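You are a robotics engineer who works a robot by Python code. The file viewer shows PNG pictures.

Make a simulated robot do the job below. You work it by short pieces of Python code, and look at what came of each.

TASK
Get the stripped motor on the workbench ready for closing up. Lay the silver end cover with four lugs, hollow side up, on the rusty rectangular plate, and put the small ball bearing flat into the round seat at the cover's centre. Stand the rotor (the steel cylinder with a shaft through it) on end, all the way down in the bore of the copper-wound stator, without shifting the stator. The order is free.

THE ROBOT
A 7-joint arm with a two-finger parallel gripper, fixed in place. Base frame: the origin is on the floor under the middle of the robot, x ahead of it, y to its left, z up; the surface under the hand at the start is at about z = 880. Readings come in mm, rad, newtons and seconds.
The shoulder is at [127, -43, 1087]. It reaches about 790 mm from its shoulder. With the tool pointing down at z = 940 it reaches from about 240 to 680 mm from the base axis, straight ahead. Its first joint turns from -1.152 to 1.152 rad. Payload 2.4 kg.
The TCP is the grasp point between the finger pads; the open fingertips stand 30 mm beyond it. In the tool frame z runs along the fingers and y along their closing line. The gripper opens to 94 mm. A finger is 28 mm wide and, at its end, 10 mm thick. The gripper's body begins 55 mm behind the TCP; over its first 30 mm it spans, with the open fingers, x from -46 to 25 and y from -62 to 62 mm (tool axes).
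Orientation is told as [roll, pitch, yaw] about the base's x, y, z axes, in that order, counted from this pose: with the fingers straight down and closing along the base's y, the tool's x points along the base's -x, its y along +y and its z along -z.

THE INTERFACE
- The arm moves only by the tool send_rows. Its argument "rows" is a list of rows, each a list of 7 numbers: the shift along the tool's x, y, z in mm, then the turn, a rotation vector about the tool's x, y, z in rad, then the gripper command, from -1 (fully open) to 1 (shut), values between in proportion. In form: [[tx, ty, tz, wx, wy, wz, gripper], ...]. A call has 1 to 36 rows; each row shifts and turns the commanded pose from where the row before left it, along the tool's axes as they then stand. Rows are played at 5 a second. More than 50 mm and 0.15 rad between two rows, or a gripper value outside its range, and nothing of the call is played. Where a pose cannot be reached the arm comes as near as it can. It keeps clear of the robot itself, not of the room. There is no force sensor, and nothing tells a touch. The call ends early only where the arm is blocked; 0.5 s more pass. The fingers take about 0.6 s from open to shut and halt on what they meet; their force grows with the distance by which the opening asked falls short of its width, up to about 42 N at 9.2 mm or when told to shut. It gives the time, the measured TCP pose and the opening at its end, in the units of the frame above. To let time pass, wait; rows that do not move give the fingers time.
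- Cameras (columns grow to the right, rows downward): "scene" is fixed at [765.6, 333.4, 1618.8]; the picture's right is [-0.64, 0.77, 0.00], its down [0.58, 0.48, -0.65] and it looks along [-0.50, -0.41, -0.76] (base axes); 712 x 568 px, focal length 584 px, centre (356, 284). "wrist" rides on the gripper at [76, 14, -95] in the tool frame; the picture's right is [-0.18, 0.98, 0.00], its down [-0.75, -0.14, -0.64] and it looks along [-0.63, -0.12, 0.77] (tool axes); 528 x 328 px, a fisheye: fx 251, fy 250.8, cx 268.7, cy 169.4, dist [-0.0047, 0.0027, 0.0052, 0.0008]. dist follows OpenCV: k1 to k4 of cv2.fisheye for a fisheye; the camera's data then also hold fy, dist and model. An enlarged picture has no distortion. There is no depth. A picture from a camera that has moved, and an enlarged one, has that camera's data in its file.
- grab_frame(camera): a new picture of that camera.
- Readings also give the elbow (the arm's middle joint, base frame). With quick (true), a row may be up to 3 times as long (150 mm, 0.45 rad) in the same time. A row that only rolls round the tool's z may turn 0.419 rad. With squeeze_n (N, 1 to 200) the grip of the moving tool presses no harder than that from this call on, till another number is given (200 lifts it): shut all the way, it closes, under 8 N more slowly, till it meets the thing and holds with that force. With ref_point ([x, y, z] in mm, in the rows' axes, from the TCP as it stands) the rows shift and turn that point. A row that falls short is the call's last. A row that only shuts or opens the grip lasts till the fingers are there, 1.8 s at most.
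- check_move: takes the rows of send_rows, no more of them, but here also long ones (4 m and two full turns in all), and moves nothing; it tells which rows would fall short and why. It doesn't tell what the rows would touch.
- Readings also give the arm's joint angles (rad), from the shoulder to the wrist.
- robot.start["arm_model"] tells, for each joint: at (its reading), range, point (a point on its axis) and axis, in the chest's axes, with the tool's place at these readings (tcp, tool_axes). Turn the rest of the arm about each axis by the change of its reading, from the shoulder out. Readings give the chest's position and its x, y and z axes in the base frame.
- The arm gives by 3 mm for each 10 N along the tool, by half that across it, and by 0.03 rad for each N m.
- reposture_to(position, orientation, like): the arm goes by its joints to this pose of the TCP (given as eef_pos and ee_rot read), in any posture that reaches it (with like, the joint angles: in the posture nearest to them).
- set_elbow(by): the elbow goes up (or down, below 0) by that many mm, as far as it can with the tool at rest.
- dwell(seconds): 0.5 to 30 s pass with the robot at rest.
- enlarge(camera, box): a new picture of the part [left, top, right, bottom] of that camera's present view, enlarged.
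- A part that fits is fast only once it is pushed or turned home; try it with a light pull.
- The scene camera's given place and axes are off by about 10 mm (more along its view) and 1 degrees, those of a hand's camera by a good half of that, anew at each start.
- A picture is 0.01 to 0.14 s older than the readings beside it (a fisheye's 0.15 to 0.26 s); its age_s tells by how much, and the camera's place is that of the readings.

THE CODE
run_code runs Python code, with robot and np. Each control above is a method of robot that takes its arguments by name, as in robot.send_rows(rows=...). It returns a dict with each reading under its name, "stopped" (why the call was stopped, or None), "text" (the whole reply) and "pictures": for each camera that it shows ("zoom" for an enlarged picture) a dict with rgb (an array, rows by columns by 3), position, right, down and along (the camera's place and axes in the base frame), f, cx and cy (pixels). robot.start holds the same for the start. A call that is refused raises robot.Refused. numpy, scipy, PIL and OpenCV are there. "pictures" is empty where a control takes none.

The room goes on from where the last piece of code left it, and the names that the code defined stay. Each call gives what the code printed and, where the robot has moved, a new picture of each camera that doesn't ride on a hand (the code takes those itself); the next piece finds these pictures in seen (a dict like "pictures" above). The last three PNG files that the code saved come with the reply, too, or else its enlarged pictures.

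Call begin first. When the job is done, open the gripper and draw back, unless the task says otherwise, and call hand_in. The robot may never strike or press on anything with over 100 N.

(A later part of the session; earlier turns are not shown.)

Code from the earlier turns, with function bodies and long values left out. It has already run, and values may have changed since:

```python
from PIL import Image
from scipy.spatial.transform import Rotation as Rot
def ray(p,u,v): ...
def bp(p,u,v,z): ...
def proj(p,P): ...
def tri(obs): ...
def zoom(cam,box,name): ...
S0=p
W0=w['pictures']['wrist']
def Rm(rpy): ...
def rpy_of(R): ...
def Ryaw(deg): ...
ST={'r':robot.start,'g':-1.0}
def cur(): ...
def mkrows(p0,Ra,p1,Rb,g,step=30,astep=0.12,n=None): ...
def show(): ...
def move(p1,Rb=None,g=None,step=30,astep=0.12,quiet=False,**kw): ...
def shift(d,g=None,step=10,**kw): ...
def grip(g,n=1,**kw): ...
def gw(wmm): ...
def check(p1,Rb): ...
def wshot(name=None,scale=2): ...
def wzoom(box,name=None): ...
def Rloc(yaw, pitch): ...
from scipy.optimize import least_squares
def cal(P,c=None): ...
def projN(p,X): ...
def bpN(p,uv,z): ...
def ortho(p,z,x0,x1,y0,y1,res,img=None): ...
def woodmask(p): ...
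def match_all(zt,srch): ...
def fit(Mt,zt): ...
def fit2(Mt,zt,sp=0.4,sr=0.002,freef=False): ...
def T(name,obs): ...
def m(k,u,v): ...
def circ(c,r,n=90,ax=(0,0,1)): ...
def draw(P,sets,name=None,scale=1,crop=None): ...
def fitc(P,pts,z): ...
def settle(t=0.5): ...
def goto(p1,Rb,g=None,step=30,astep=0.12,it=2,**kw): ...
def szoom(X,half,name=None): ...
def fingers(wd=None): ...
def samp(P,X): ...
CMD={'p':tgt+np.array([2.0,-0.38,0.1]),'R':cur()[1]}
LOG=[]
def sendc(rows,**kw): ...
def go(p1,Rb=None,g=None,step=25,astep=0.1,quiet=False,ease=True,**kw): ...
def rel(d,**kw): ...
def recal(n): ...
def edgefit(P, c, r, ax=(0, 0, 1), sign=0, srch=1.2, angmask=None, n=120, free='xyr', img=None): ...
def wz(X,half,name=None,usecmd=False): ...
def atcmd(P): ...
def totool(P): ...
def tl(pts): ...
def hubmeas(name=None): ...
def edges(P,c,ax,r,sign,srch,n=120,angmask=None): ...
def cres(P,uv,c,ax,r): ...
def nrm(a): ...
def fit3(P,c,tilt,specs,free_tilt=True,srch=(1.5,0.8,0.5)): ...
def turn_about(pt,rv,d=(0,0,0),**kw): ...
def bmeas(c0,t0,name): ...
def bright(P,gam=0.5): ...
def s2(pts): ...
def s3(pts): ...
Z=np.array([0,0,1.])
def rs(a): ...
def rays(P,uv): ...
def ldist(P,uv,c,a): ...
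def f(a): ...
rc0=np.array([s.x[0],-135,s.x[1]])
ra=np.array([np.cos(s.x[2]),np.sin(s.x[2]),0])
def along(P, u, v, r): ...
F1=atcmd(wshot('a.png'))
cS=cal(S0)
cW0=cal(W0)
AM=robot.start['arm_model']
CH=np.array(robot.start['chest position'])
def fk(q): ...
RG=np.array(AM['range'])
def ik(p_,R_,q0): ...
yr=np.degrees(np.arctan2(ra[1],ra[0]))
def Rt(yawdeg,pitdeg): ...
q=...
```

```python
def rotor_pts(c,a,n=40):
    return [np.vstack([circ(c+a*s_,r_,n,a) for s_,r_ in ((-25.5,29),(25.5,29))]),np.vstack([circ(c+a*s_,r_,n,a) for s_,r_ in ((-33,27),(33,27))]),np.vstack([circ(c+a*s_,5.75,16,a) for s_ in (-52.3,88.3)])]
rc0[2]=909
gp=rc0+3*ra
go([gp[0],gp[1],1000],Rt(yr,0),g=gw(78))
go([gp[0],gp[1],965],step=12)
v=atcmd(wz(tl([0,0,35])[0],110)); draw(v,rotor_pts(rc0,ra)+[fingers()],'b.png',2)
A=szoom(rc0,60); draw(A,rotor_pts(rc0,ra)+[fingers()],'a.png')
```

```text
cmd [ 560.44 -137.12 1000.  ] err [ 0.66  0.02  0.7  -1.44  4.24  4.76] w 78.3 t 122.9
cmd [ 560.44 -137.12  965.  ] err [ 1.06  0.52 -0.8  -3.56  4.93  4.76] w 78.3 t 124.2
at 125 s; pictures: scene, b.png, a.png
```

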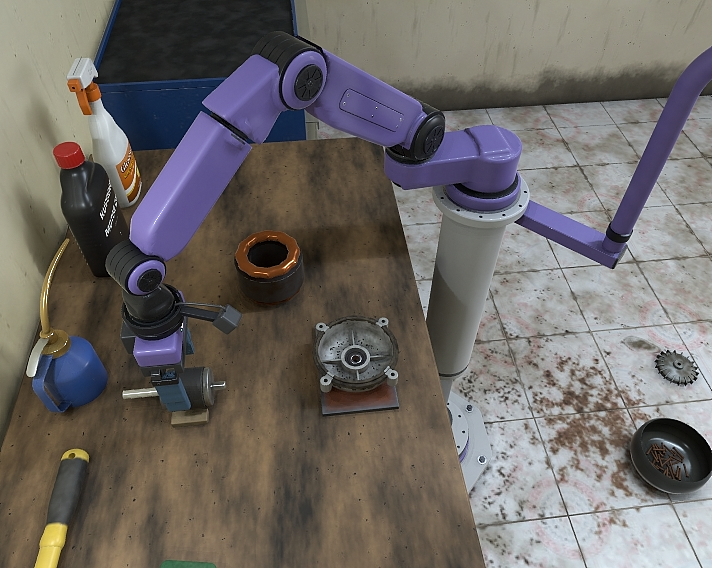

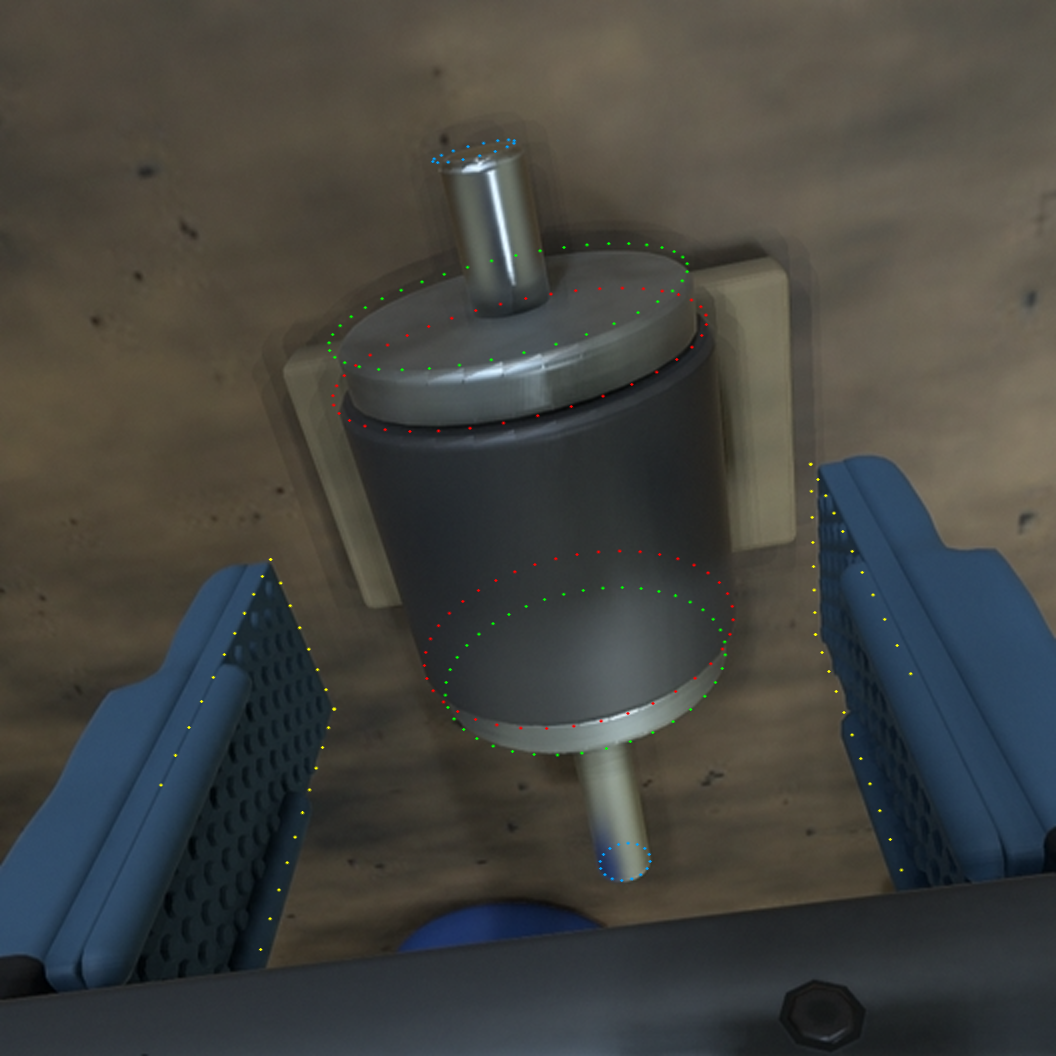

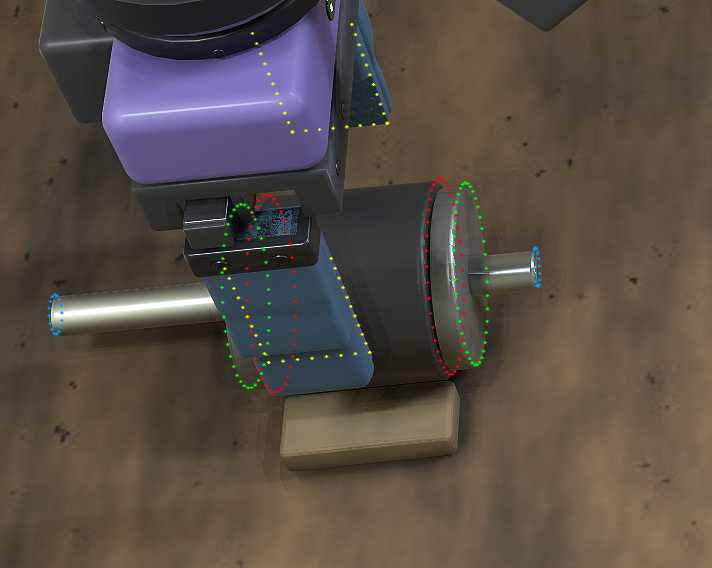

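```python
gp=gp+np.array([0.3,0.3,0])
go([gp[0],gp[1],928],step=8)
grip(1,squeeze_n=200); settle(0.5); show()
v1=atcmd(wz(tl([0,0,20])[0],110,'a.png'))
rel([0,0,25],step=5)
v2=atcmd(wz(tl([0,0,20])[0],110,'b.png'))
```

```text
cmd [ 560.74 -136.82  928.  ] err [ 0.66  1.12  0.7  -2.14  3.52  4.76] w 78.3 t 126.4
t 127.9 pos [561.2, -136.1, 928.8] rot [-0.007, 0.001, -0.778] w 58.5 q [0.682, -0.572, 0.881, 1.41, -0.007, 0.855, 0.674]
t 128.4 pos [561.2, -136.0, 928.8] rot [-0.007, 0.001, -0.778] w 58.5 q [0.682, -0.572, 0.883, 1.41, -0.007, 0.855, 0.674]
cmd [ 560.74 -136.82  953.  ] err [ 2.26  1.12 -0.8  -2.85  4.23  5.76] w 58.5 t 130.6
at 131 s; pictures: scene, a.png, b.png
```

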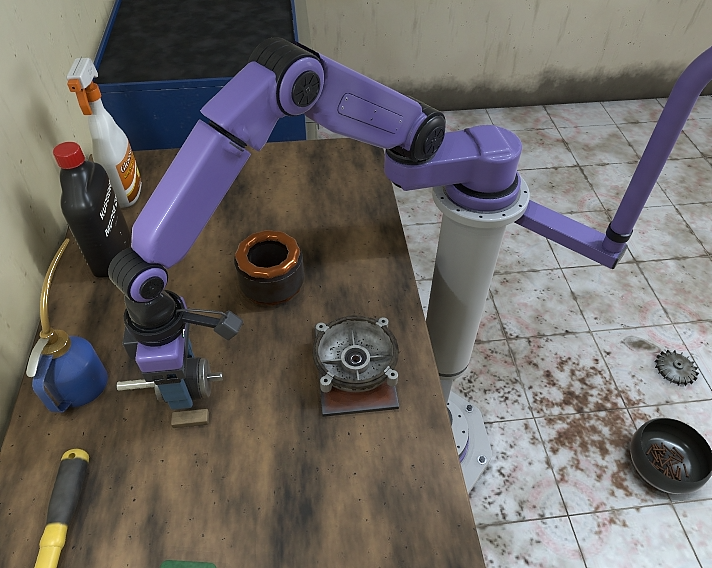

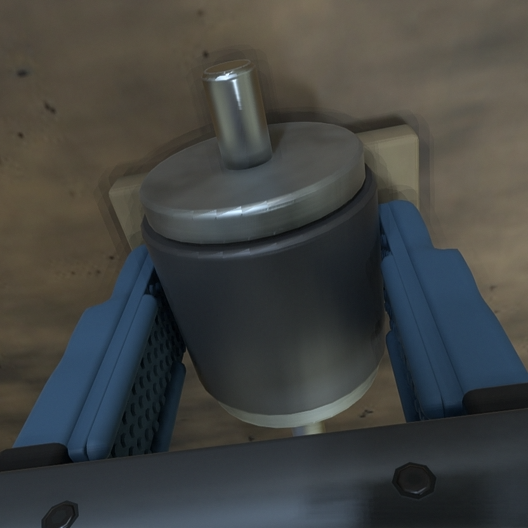

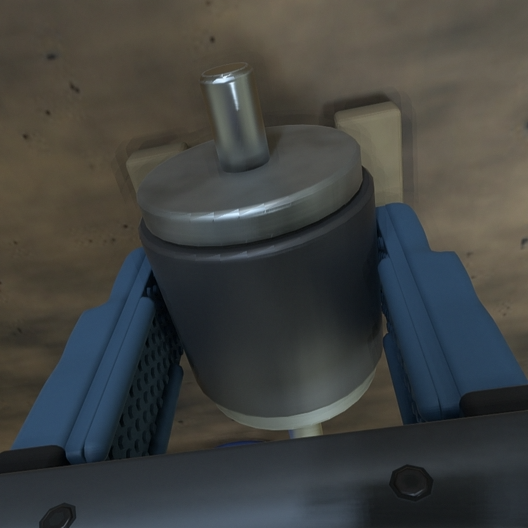

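```python
rel([0,0,60],step=15)
go([510,-85,1020],step=20)
go([510,-85,1020],Rt(yr+90,0),astep=0.12)
go([510,-85,1020],Rt(yr+180,0),astep=0.12); show()
go([gp[0],gp[1],1000],step=15)
go([gp[0],gp[1],950],step=12)
rc1=gp+3*ra; rc1[2]=909
A=szoom(rc0,60); draw(A,rotor_pts(rc1+[0,0,20],-ra),'a.png')
v2=atcmd(wz(tl([0,0,20])[0],110)); draw(v2,rotor_pts(rc1+[0,0,22],-ra),'b.png',2)
```

```text
cmd [ 560.74 -136.82 1013.  ] err [ 0.76  1.12  1.2  -4.26  2.8   5.75] w 58.5 t 132.7
cmd [ 510.  -85. 1020.] err [ 0.8   1.7   0.   -4.26  2.8   5.75] w 58.5 t 134.3
cmd [ 510.  -85. 1020.] err [ 0.8   0.6   1.5  -2.84  2.82  0.96] w 58.5 t 138.0
cmd [ 510.  -85. 1020.] err [ 0.9   0.1   0.    0.   -1.41 -0.84] w 58.5 t 141.7
t 141.7 pos [510.9, -84.9, 1020.0] rot [-0.001, 0.001, 2.358] w 58.5 q [0.915, -0.965, 0.616, 1.531, 0.0, 0.997, -2.309]
cmd [ 560.74 -136.82 1000.  ] err [ 1.06 -0.78  0.7  -1.41 -0.    0.16] w 58.5 t 143.7
cmd [ 560.74 -136.82  950.  ] err [ 1.36  0.42 -0.3   0.   -1.41  0.16] w 58.5 t 145.4
at 146 s; pictures: scene, a.png, b.png
```

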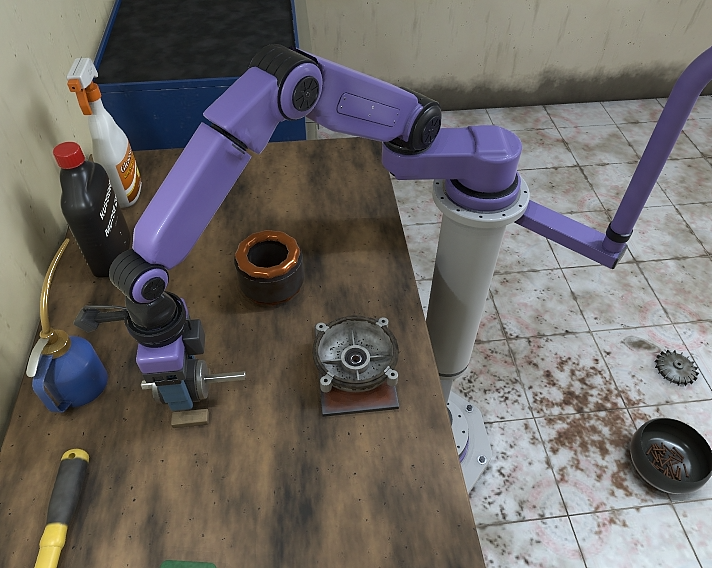

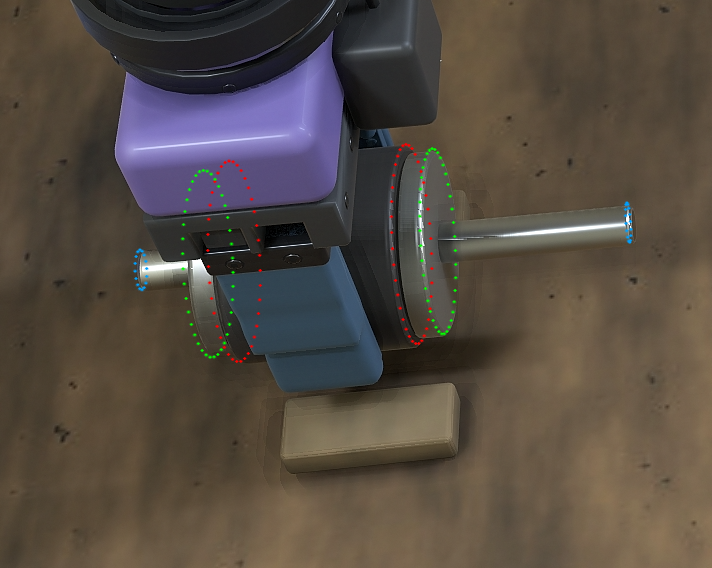

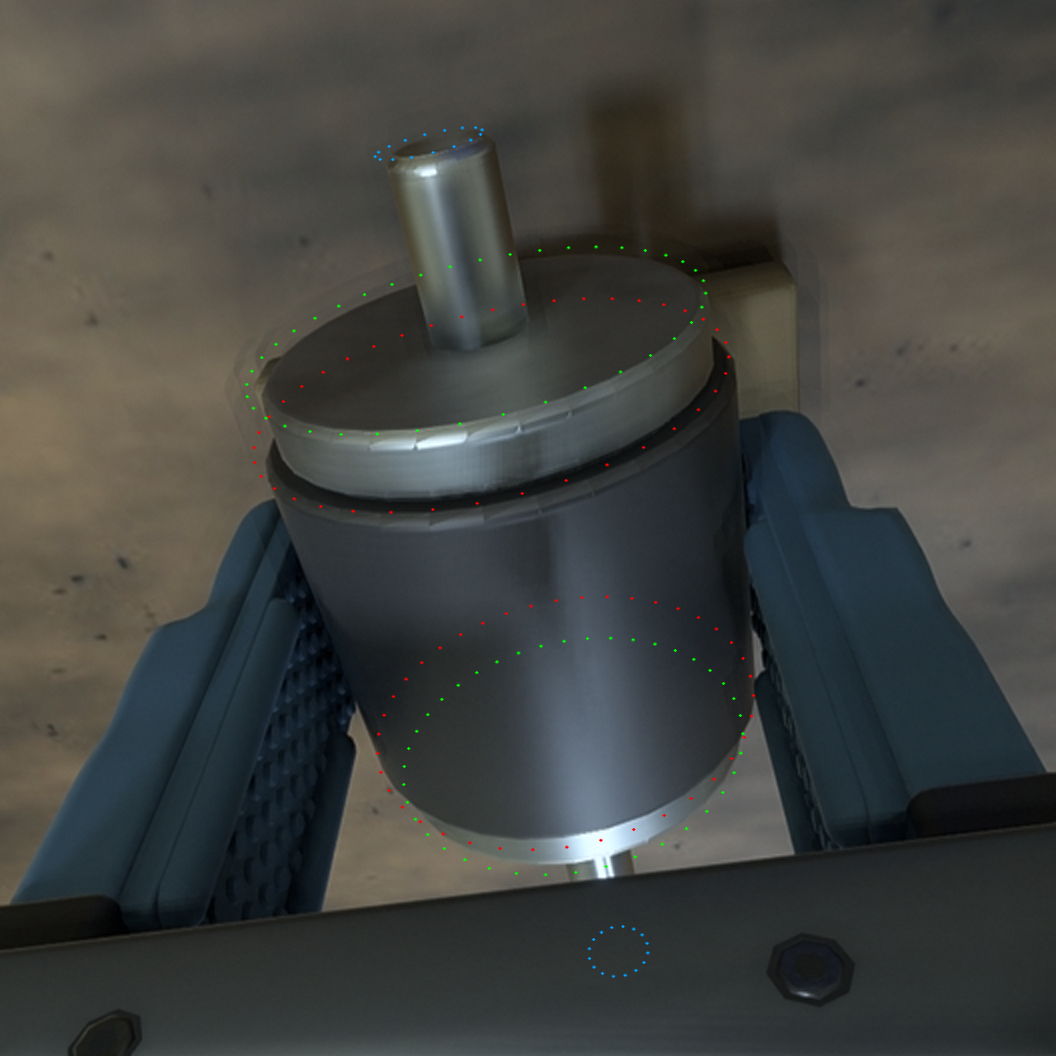

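```python
go([gp[0],gp[1],933],step=5)
go([gp[0],gp[1],928],step=1.5)
grip(gw(64),n=3); settle(0.5); grip(gw(78),n=2)
go([gp[0],gp[1],1000],step=12)
go([490,-70,1030],step=20); show()
A=szoom(rc0,60); draw(A,rotor_pts(rc1,-ra),'a.png')
v2=atcmd(wz(rc1,120)); draw(v2,rotor_pts(rc1,-ra),'b.png',2)
```

```text
cmd [ 560.74 -136.82  933.  ] err [ 0.96  0.22  0.4   0.   -1.41  0.16] w 58.5 t 147.3
cmd [ 560.74 -136.82  928.  ] err [ 0.46  0.12  1.4   0.   -1.41  0.16] w 58.5 t 148.6
t 149.6 pos [562.8, -136.3, 928.9] rot [-0.001, 0.002, 2.359] w 63.8 q [0.866, -0.796, 0.929, 1.316, 0.0, 0.897, -2.429]
t 151.1 pos [562.6, -136.4, 928.6] rot [-0.001, 0.001, 2.359] w 77.6 q [0.866, -0.796, 0.929, 1.316, 0.0, 0.897, -2.429]
cmd [ 560.74 -136.82 1000.  ] err [-0.04  0.22  0.3   0.   -1.41  0.16] w 77.6 t 153.0
cmd [ 490.  -70. 1030.] err [ 1.1   1.2   0.5  -0.7  -2.12  0.16] w 77.6 t 155.0
t 155.0 pos [491.1, -68.8, 1030.5] rot [-0.001, 0.002, 2.359] w 77.6 q [0.913, -1.005, 0.541, 1.618, -0.002, 0.983, -2.267]
at 156 s; pictures: scene, a.png, b.png
```

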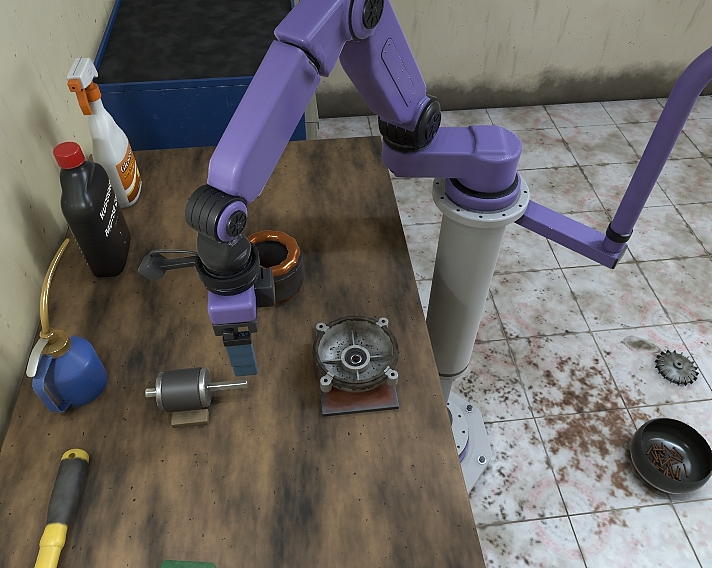

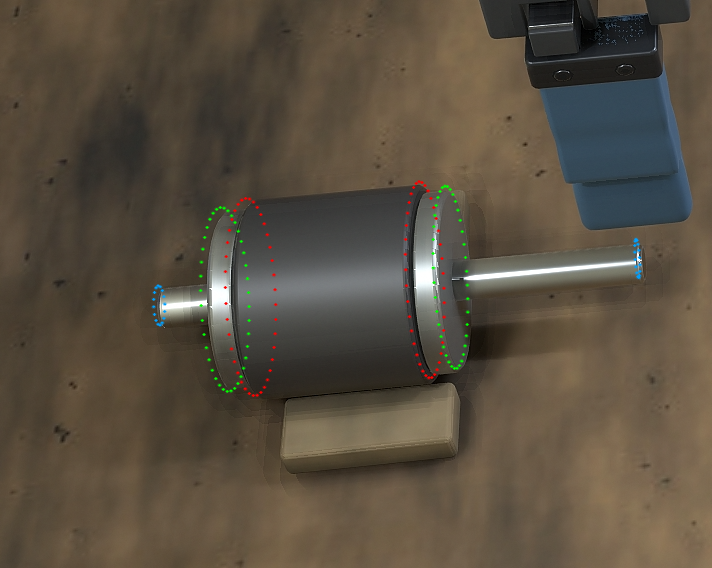

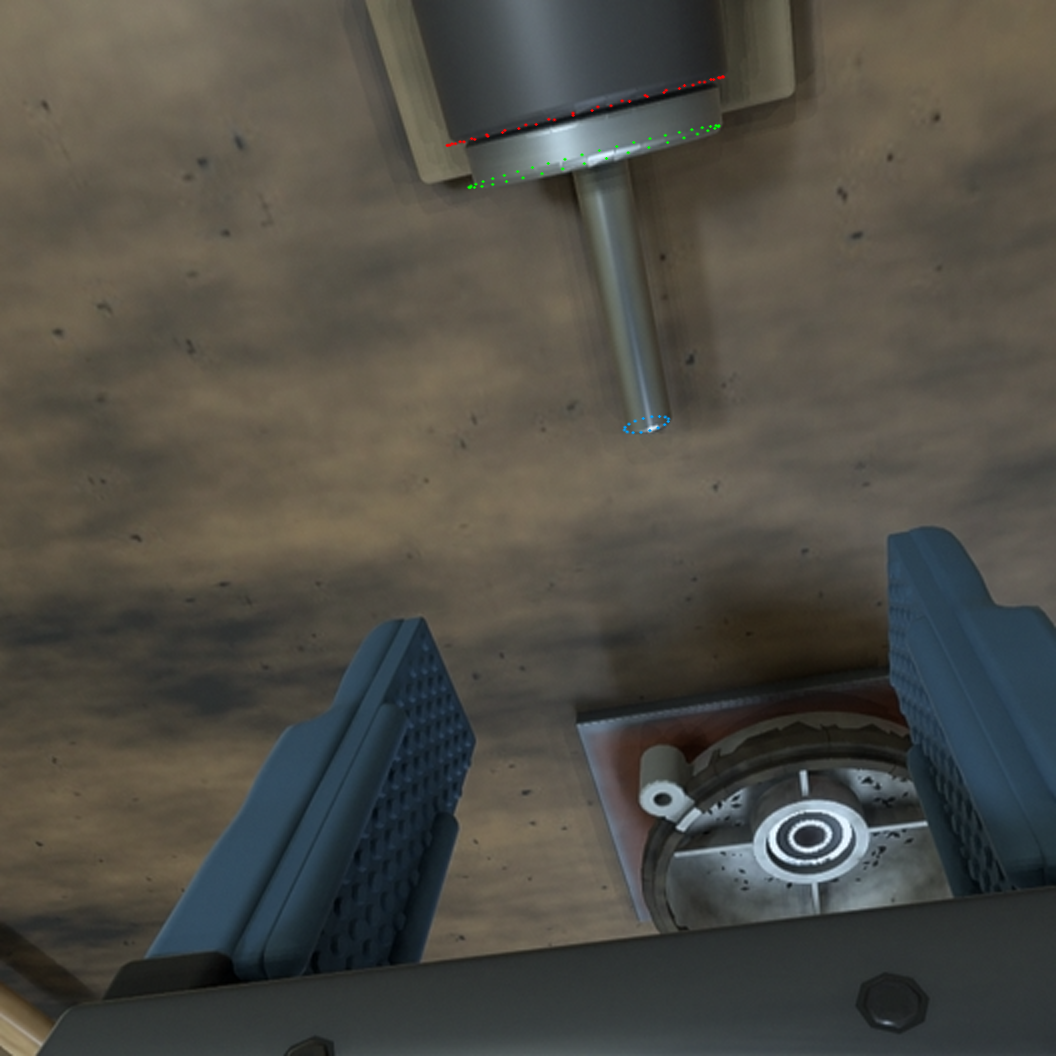

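```python
a0=-ra; rc1=rc1+np.array([0.2,0.7,0])
AL=52
Rg=Rt(yr+180,AL)
cross=rc1+62*a0
tg=cross-11*Rg[:,2]; print(tg)
def chk(way):
    rows=[];p0,Ra=CMD['p'],CMD['R']
    for p1,Rb in way:
        rows+=mkrows(p0,Ra,p1,Rb,ST['g'],n=36//len(way)); p0,Ra=np.array(p1,float),Rb
    print(robot.check_move(rows=rows)['text'])
chk([(tg+[0,0,90],Rg),(tg,Rg)])
go(tg+[0,0,100],Rg,g=gw(40),astep=0.07); show()
go(tg+[0,0,45],step=12); show()
A=szoom(tg+[-40,30,20],90); draw(A,rotor_pts(rc1,a0)+[fingers()],'a.png')
v2=atcmd(wz(cross,110)); draw(v2,rotor_pts(rc1,a0)+[fingers()],'b.png',2)
```

```text
[512.96 -88.39 915.77]
every row is in reach
cmd [ 512.96  -88.39 1015.77] err [1.14 1.39 0.13 3.92 3.96 4.16] w 39.6 t 158.8
t 158.8 pos [514.1, -87.0, 1015.9] rot [0.0, 0.902, 2.363] w 39.6 q [0.925, -1.302, 0.569, 2.002, -1.475, 0.806, -0.756]
cmd [512.96 -88.39 960.77] err [-0.06  0.49  1.33  4.36  3.52  3.95] w 39.6 t 160.6
t 160.6 pos [512.9, -87.9, 962.1] rot [-0.001, 0.902, 2.362] w 39.6 q [0.901, -1.276, 0.724, 2.011, -1.635, 0.801, -0.525]
at 161 s; pictures: scene, a.png, b.png
```

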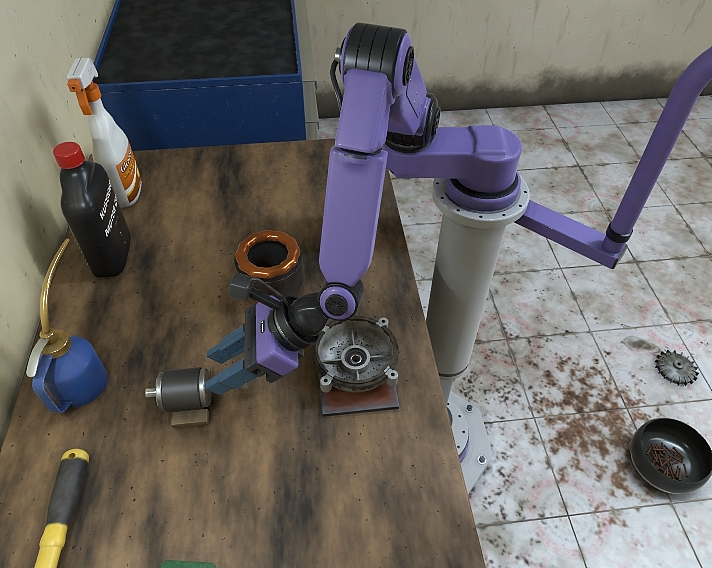

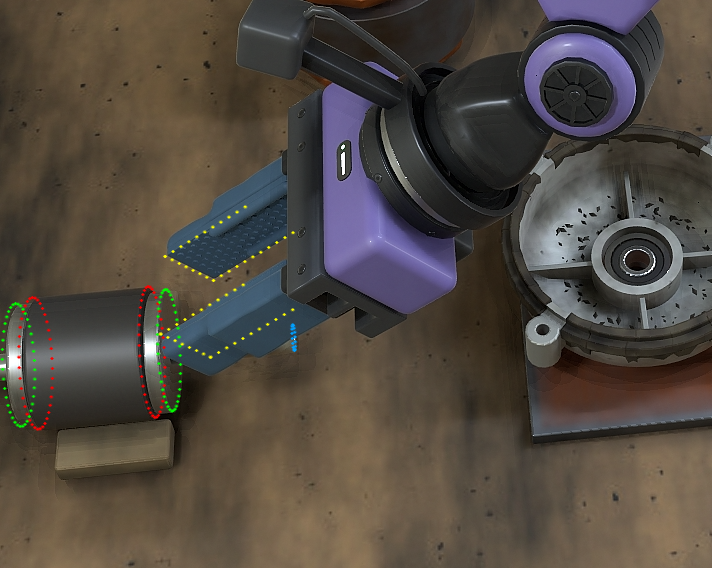

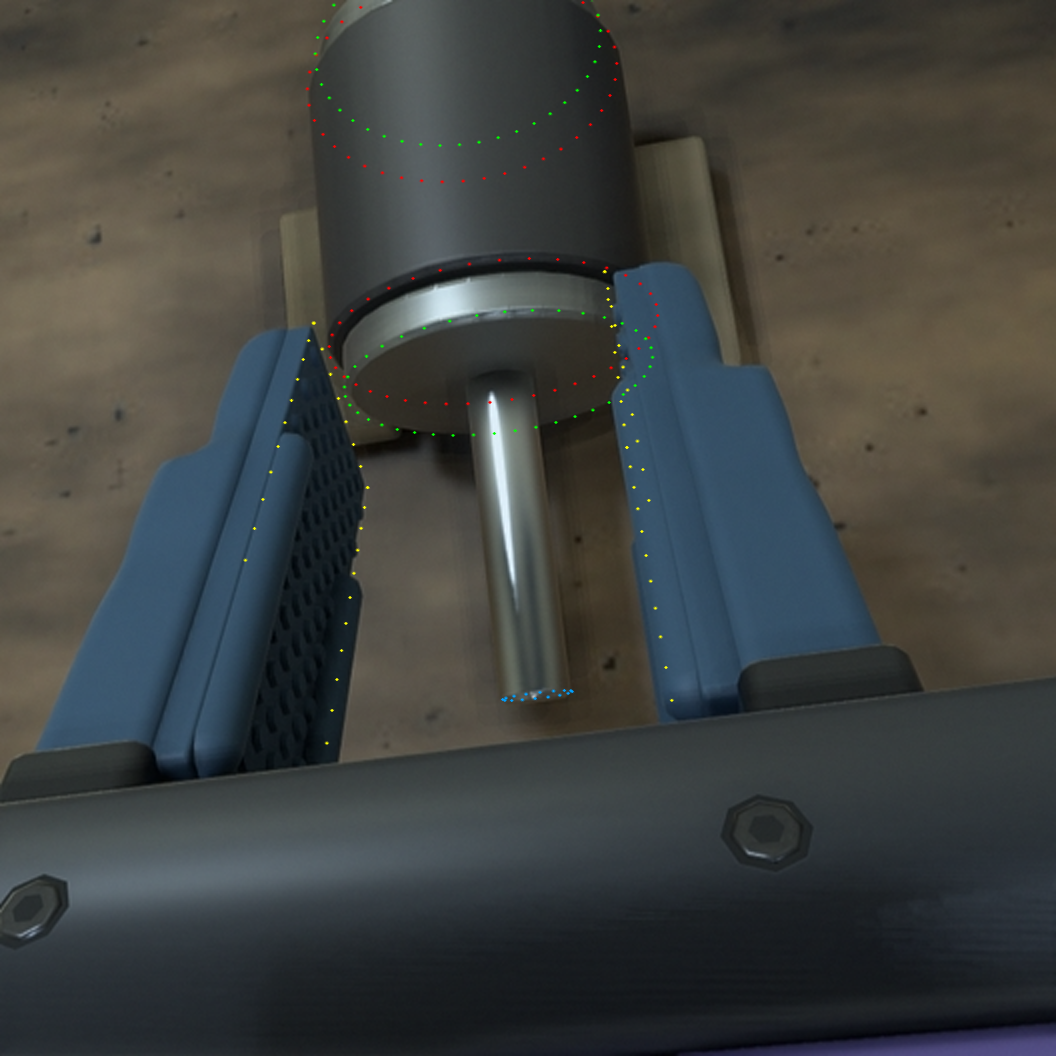

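```python
d=rays(A,[(473,250)])[0]; o=CMD['R'].T@(A['position']-CMD['p']); dt=CMD['R'].T@d
print('box corner in tool',o+dt*(-46-o[0])/dt[0])
box=np.array([[-46,y_,z_] for y_ in np.linspace(-19,19,9) for z_ in np.linspace(-55,-105,21)]+[[-25,y_,z_] for y_ in np.linspace(-62,62,15) for z_ in np.linspace(-55,-115,21)])
Wb=tg+box@Rg.T
cov=np.vstack([circ([367.5,16,921],62,120)]+[circ([367.5+67*np.cos(t),16+67*np.sin(t),924.5],8,20) for t in np.arange(4)*np.pi/2])
dm=np.linalg.norm(Wb[:,None]-cov[None],axis=2).min(); print('min clearance',dm,'lowest',Wb[:,2].min())
if dm>8:
    go(tg+[0,0,12],step=8)
    go(tg,step=4)
    A=szoom(tg+[-30,25,0],80); draw(A,rotor_pts(rc1,a0)+[fingers()],'a.png')
    v2=atcmd(wz(cross,90)); draw(v2,rotor_pts(rc1,a0)+[fingers()],'b.png',2)
```

```text
box corner in tool [-46.   -12.44 -94.05]
min clearance 20.93606162934982 lowest 913.3851627055842
cmd [512.96 -88.39 927.77] err [ 0.44  0.19  1.53 -2.75  0.72 -1.99] w 39.6 t 162.8
cmd [512.96 -88.39 915.77] err [-0.26  0.59  0.93 -2.32  0.28  0.8 ] w 39.6 t 164.1
at 165 s; pictures: scene, a.png, b.png
```

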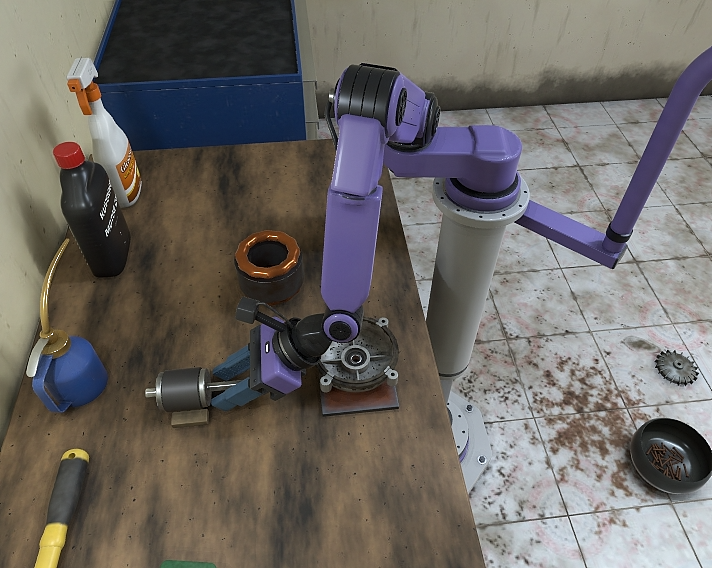

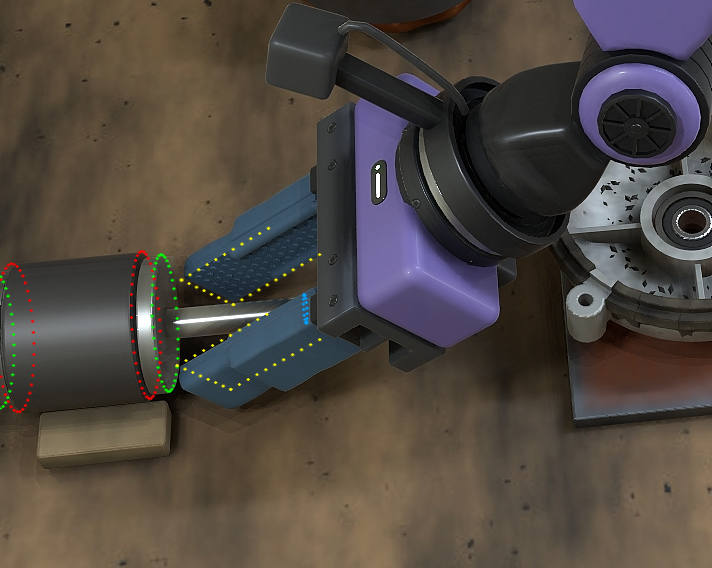

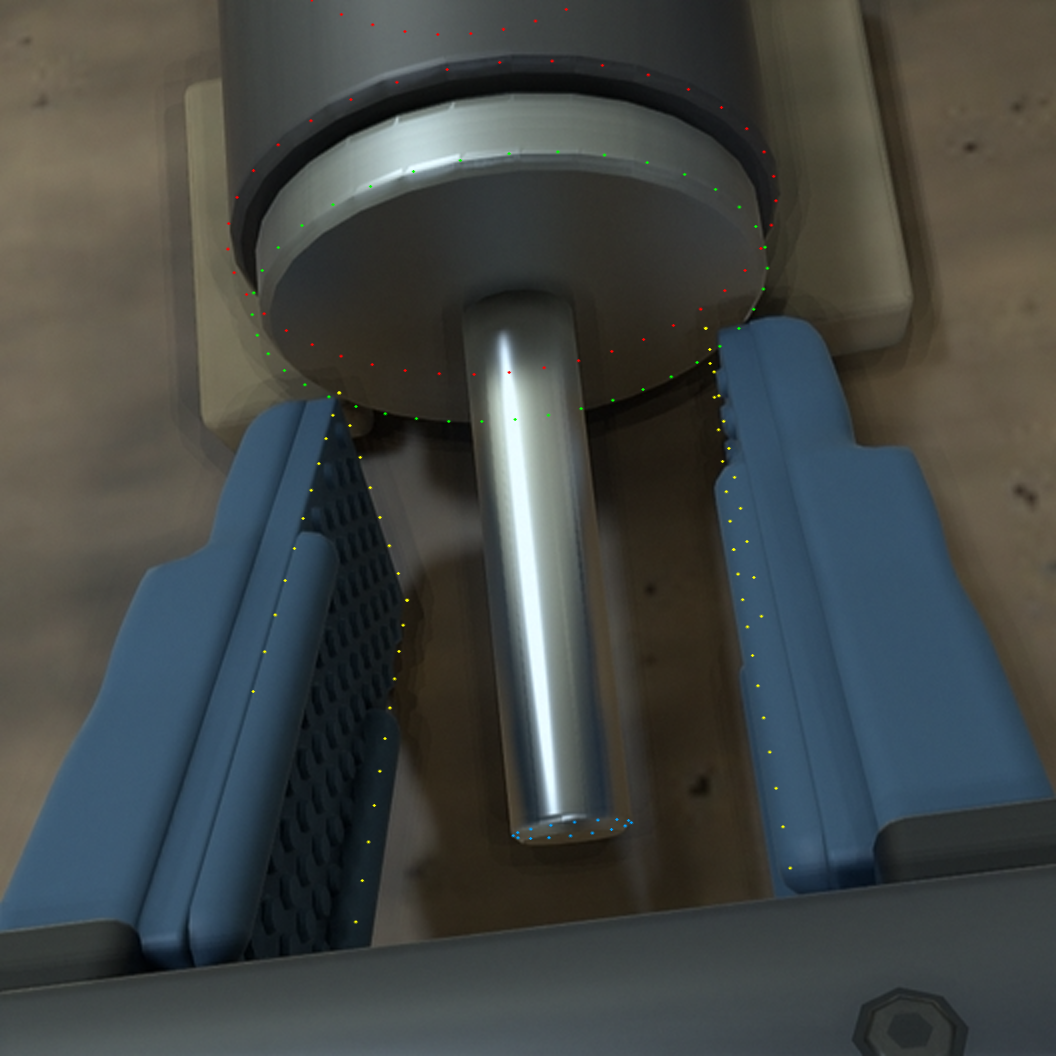

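```python
grip(1); settle(0.5); show()
Wg0=wzoom([150,0,390,240],'a.png')
G0p,G0R=CMD['p'].copy(),CMD['R'].copy()
kax=np.cross(a0,Z)   # turning about kax takes a0 to +z
prof=np.array([(-24.8,29.2),(-32.3,26.9),(-52.0,5.5)])
def rpose(thd):
    c=rc1.copy(); c[2]=909.2; th=0
    for t in np.radians(np.linspace(0,thd,200))[1:]:
        a=a0*np.cos(th)+Z*np.sin(th); n_=-a0*np.sin(th)+Z*np.cos(th)
        pts=c+prof[:,:1]*a-prof[:,1:]*n_; pv=pts[pts[:,2].argmin()]
        c=pv+Rot.from_rotvec(kax*(t-th)).apply(c-pv); th=t
    return c,Rot.from_rotvec(kax*np.radians(thd)).as_matrix()
def tpose(thd,lift=0.5):
    c,Rr_=rpose(thd); c0=rc1.copy(); c0[2]=909.2
    return c+Rr_@(G0p-c0)+[0,0,lift],Rr_@G0R
def follow(way):
    rows=[];p0,Ra=CMD['p'],CMD['R']
    for p1,Rb in way:
        rows+=mkrows(p0,Ra,p1,Rb,ST['g'],n=1); p0,Ra=np.array(p1,float),Rb
    r=sendc(rows); print('cmd',CMD['p'],'err',LOG[-1],'w',r['grip_width'],'q',r['joint angles'])
chk([tpose(t) for t in (20,40,60)])
follow([tpose(t) for t in (0.5,1.5,3,5,7,9,11,13,15,17,19,20)])
settle()
Wg1=wzoom([150,0,390,240],'b.png')
c_,Rr_=rpose(20); A=szoom(c_,70); draw(A,rotor_pts(c_,Rr_@a0)+[fingers()],'c.png')
```

```text
t 165.6 pos [512.6, -87.9, 916.8] rot [0.003, 0.909, 2.36] w 15.8 q [0.92, -1.3, 0.873, 1.967, -1.731, 0.824, -0.382]
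t 166.1 pos [512.6, -87.9, 916.8] rot [0.003, 0.909, 2.36] w 15.8 q [0.92, -1.3, 0.873, 1.967, -1.731, 0.824, -0.382]
every row is in reach
cmd [ 525.73 -101.09  947.17] err [ 0.87  0.59  0.23 -1.55  0.85 -0.9 ] w 15.8 q [0.719, -0.894, 0.656, 1.958, -1.211, 0.482, -1.094]
at 169 s; pictures: scene, a.png, b.png, c.png
```

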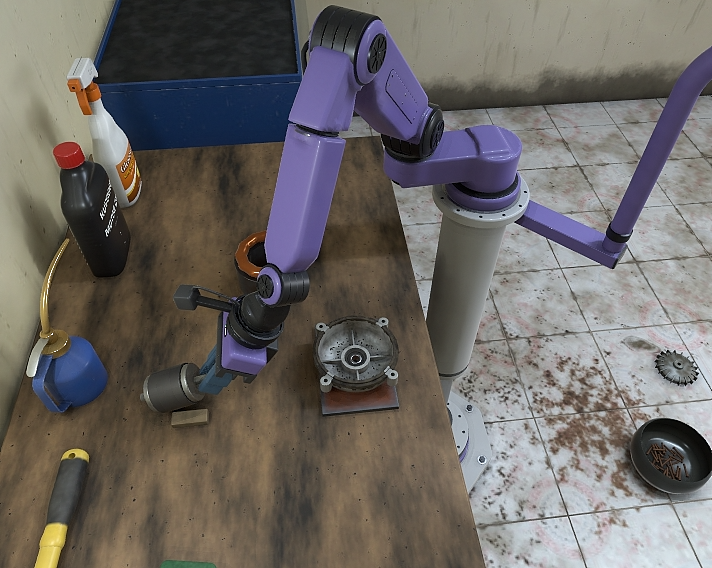

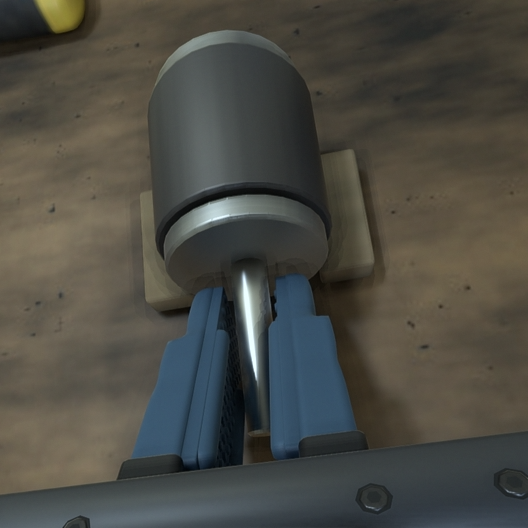

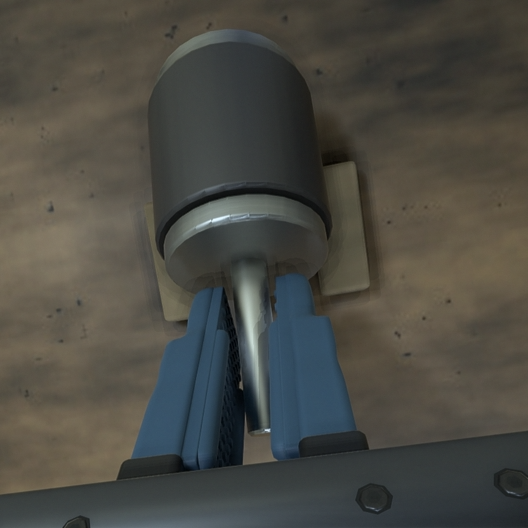

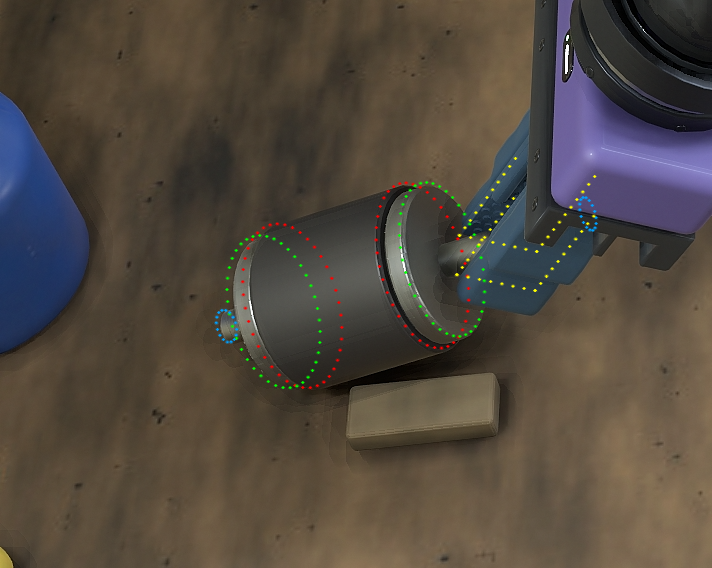

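```python
chk([tpose(t) for t in (40,55,70)])
follow([tpose(t) for t in [21]+list(np.arange(22.5,46,2))+[46]])
settle()
Wg2=wzoom([150,0,390,240],'a.png')
follow([tpose(t) for t in [47]+list(np.arange(48.5,69,2))+[69.5,70]])
settle()
Wg3=wzoom([150,0,390,240],'b.png')
c_,Rr_=rpose(70); A=szoom(c_+[0,0,30],80); draw(A,rotor_pts(c_,Rr_@a0)+[fingers()],'c.png')
```

```text
every row is in reach
cmd [ 552.57 -127.79  977.81] err [ 1.53  0.39  0.79  4.03 -0.17  5.47] w 15.8 q [0.614, -0.531, 0.696, 1.569, -0.091, 0.799, -2.386]
cmd [ 585.13 -160.18  999.81] err [ 0.57 -0.32 -0.51  0.54 -2.16  5.54] w 15.8 q [0.52, -0.262, 1.051, 0.817, 0.154, 1.548, -2.648]
at 177 s; pictures: scene, a.png, b.png, c.png
```

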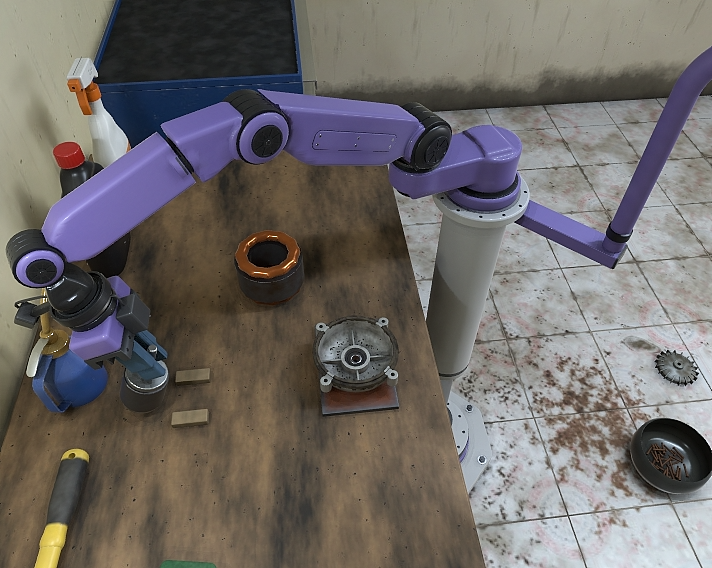

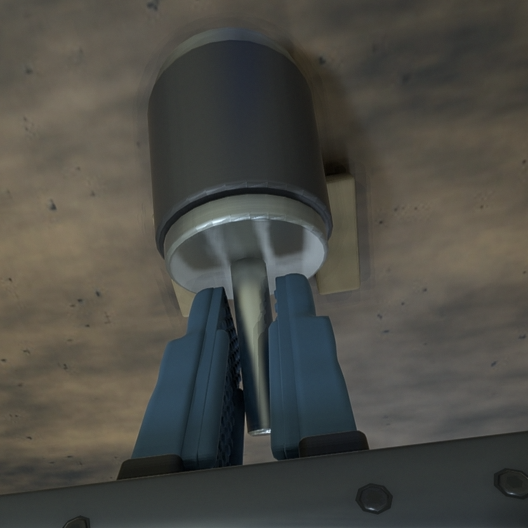

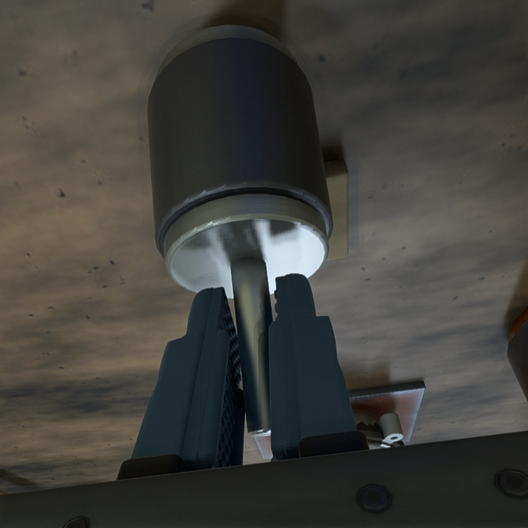

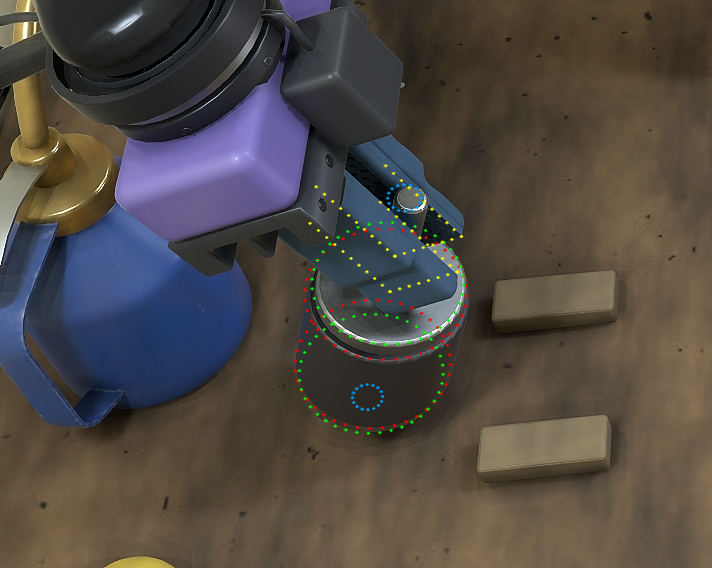

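```python
rel([0,0,9],step=2)
settle(1.0)
Wg4=wzoom([150,0,390,240],'b.png')
A=szoom(c_+[0,0,30],80); draw(A,rotor_pts(c_+[0,0,7],Rr_@a0)+[fingers()],'c.png')
print(np.abs(Wg4['rgb'].astype(float)-Wg3['rgb']).mean())
```

```text
cmd [ 585.13 -160.18 1008.81] err [ 1.27 -0.12 -3.71 -3.58 -0.9   3.78] w 15.8 t 178.3
10.518092860422406
at 179 s; pictures: scene, b.png, c.png
```

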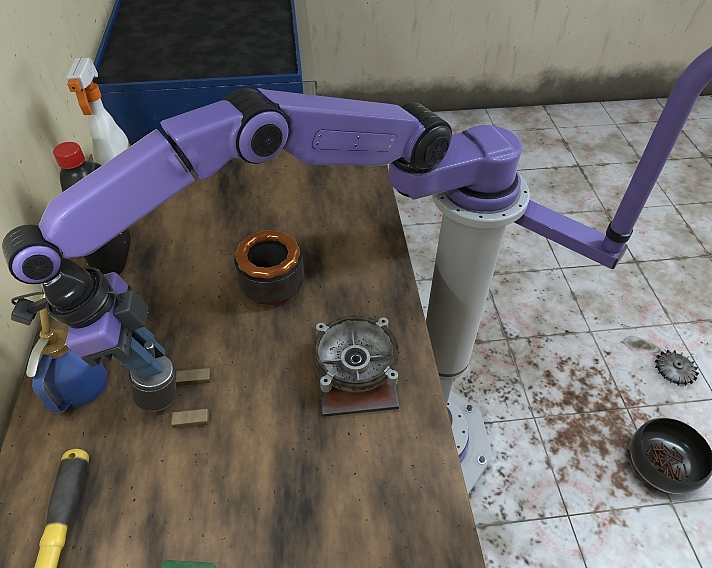

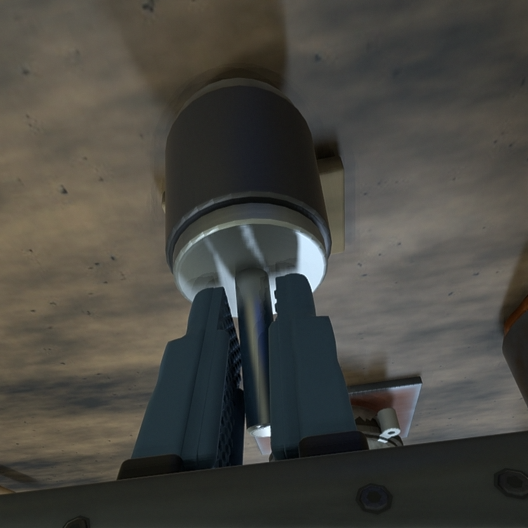

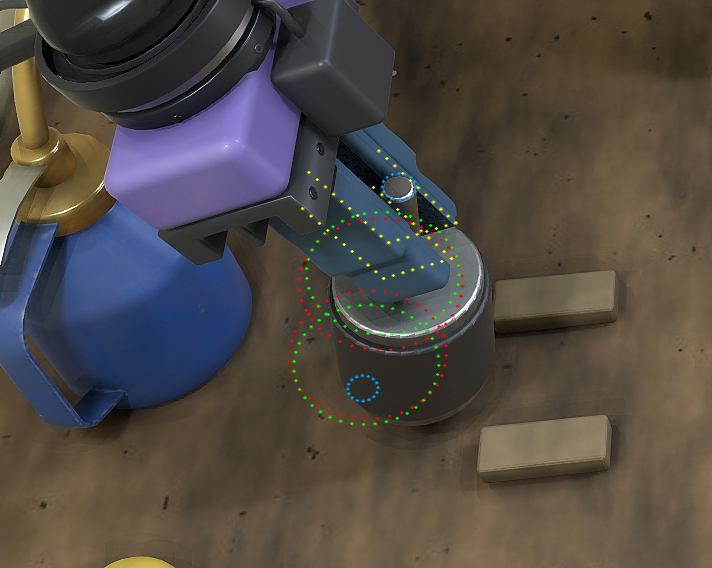

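```python
rel([0,0,7],step=1.5)
settle(1.5)
Wa=wzoom([215,130,325,240])
Wa2=wzoom([150,0,390,240],'b.png')
settle(12)
Wb_=wzoom([215,130,325,240])
show()
Image.fromarray(np.hstack([bright(Wa)['rgb'],bright(Wb_)['rgb']])).save('a.png')
A=szoom(c_+[0,0,30],60); Image.fromarray(bright(A,0.7)['rgb']).save('c.png')
```

```text
cmd [ 585.13 -160.18 1015.81] err [ 1.27  0.38 -3.21 -5.01 -3.71  4.47] w 15.9 t 180.8
t 194.3 pos [586.4, -159.8, 1012.5] rot [0.001, -0.308, 2.363] w 15.9 q [0.515, -0.257, 1.035, 0.801, 0.15, 1.576, -2.641]
at 194 s; pictures: scene, b.png, a.png, c.png
```

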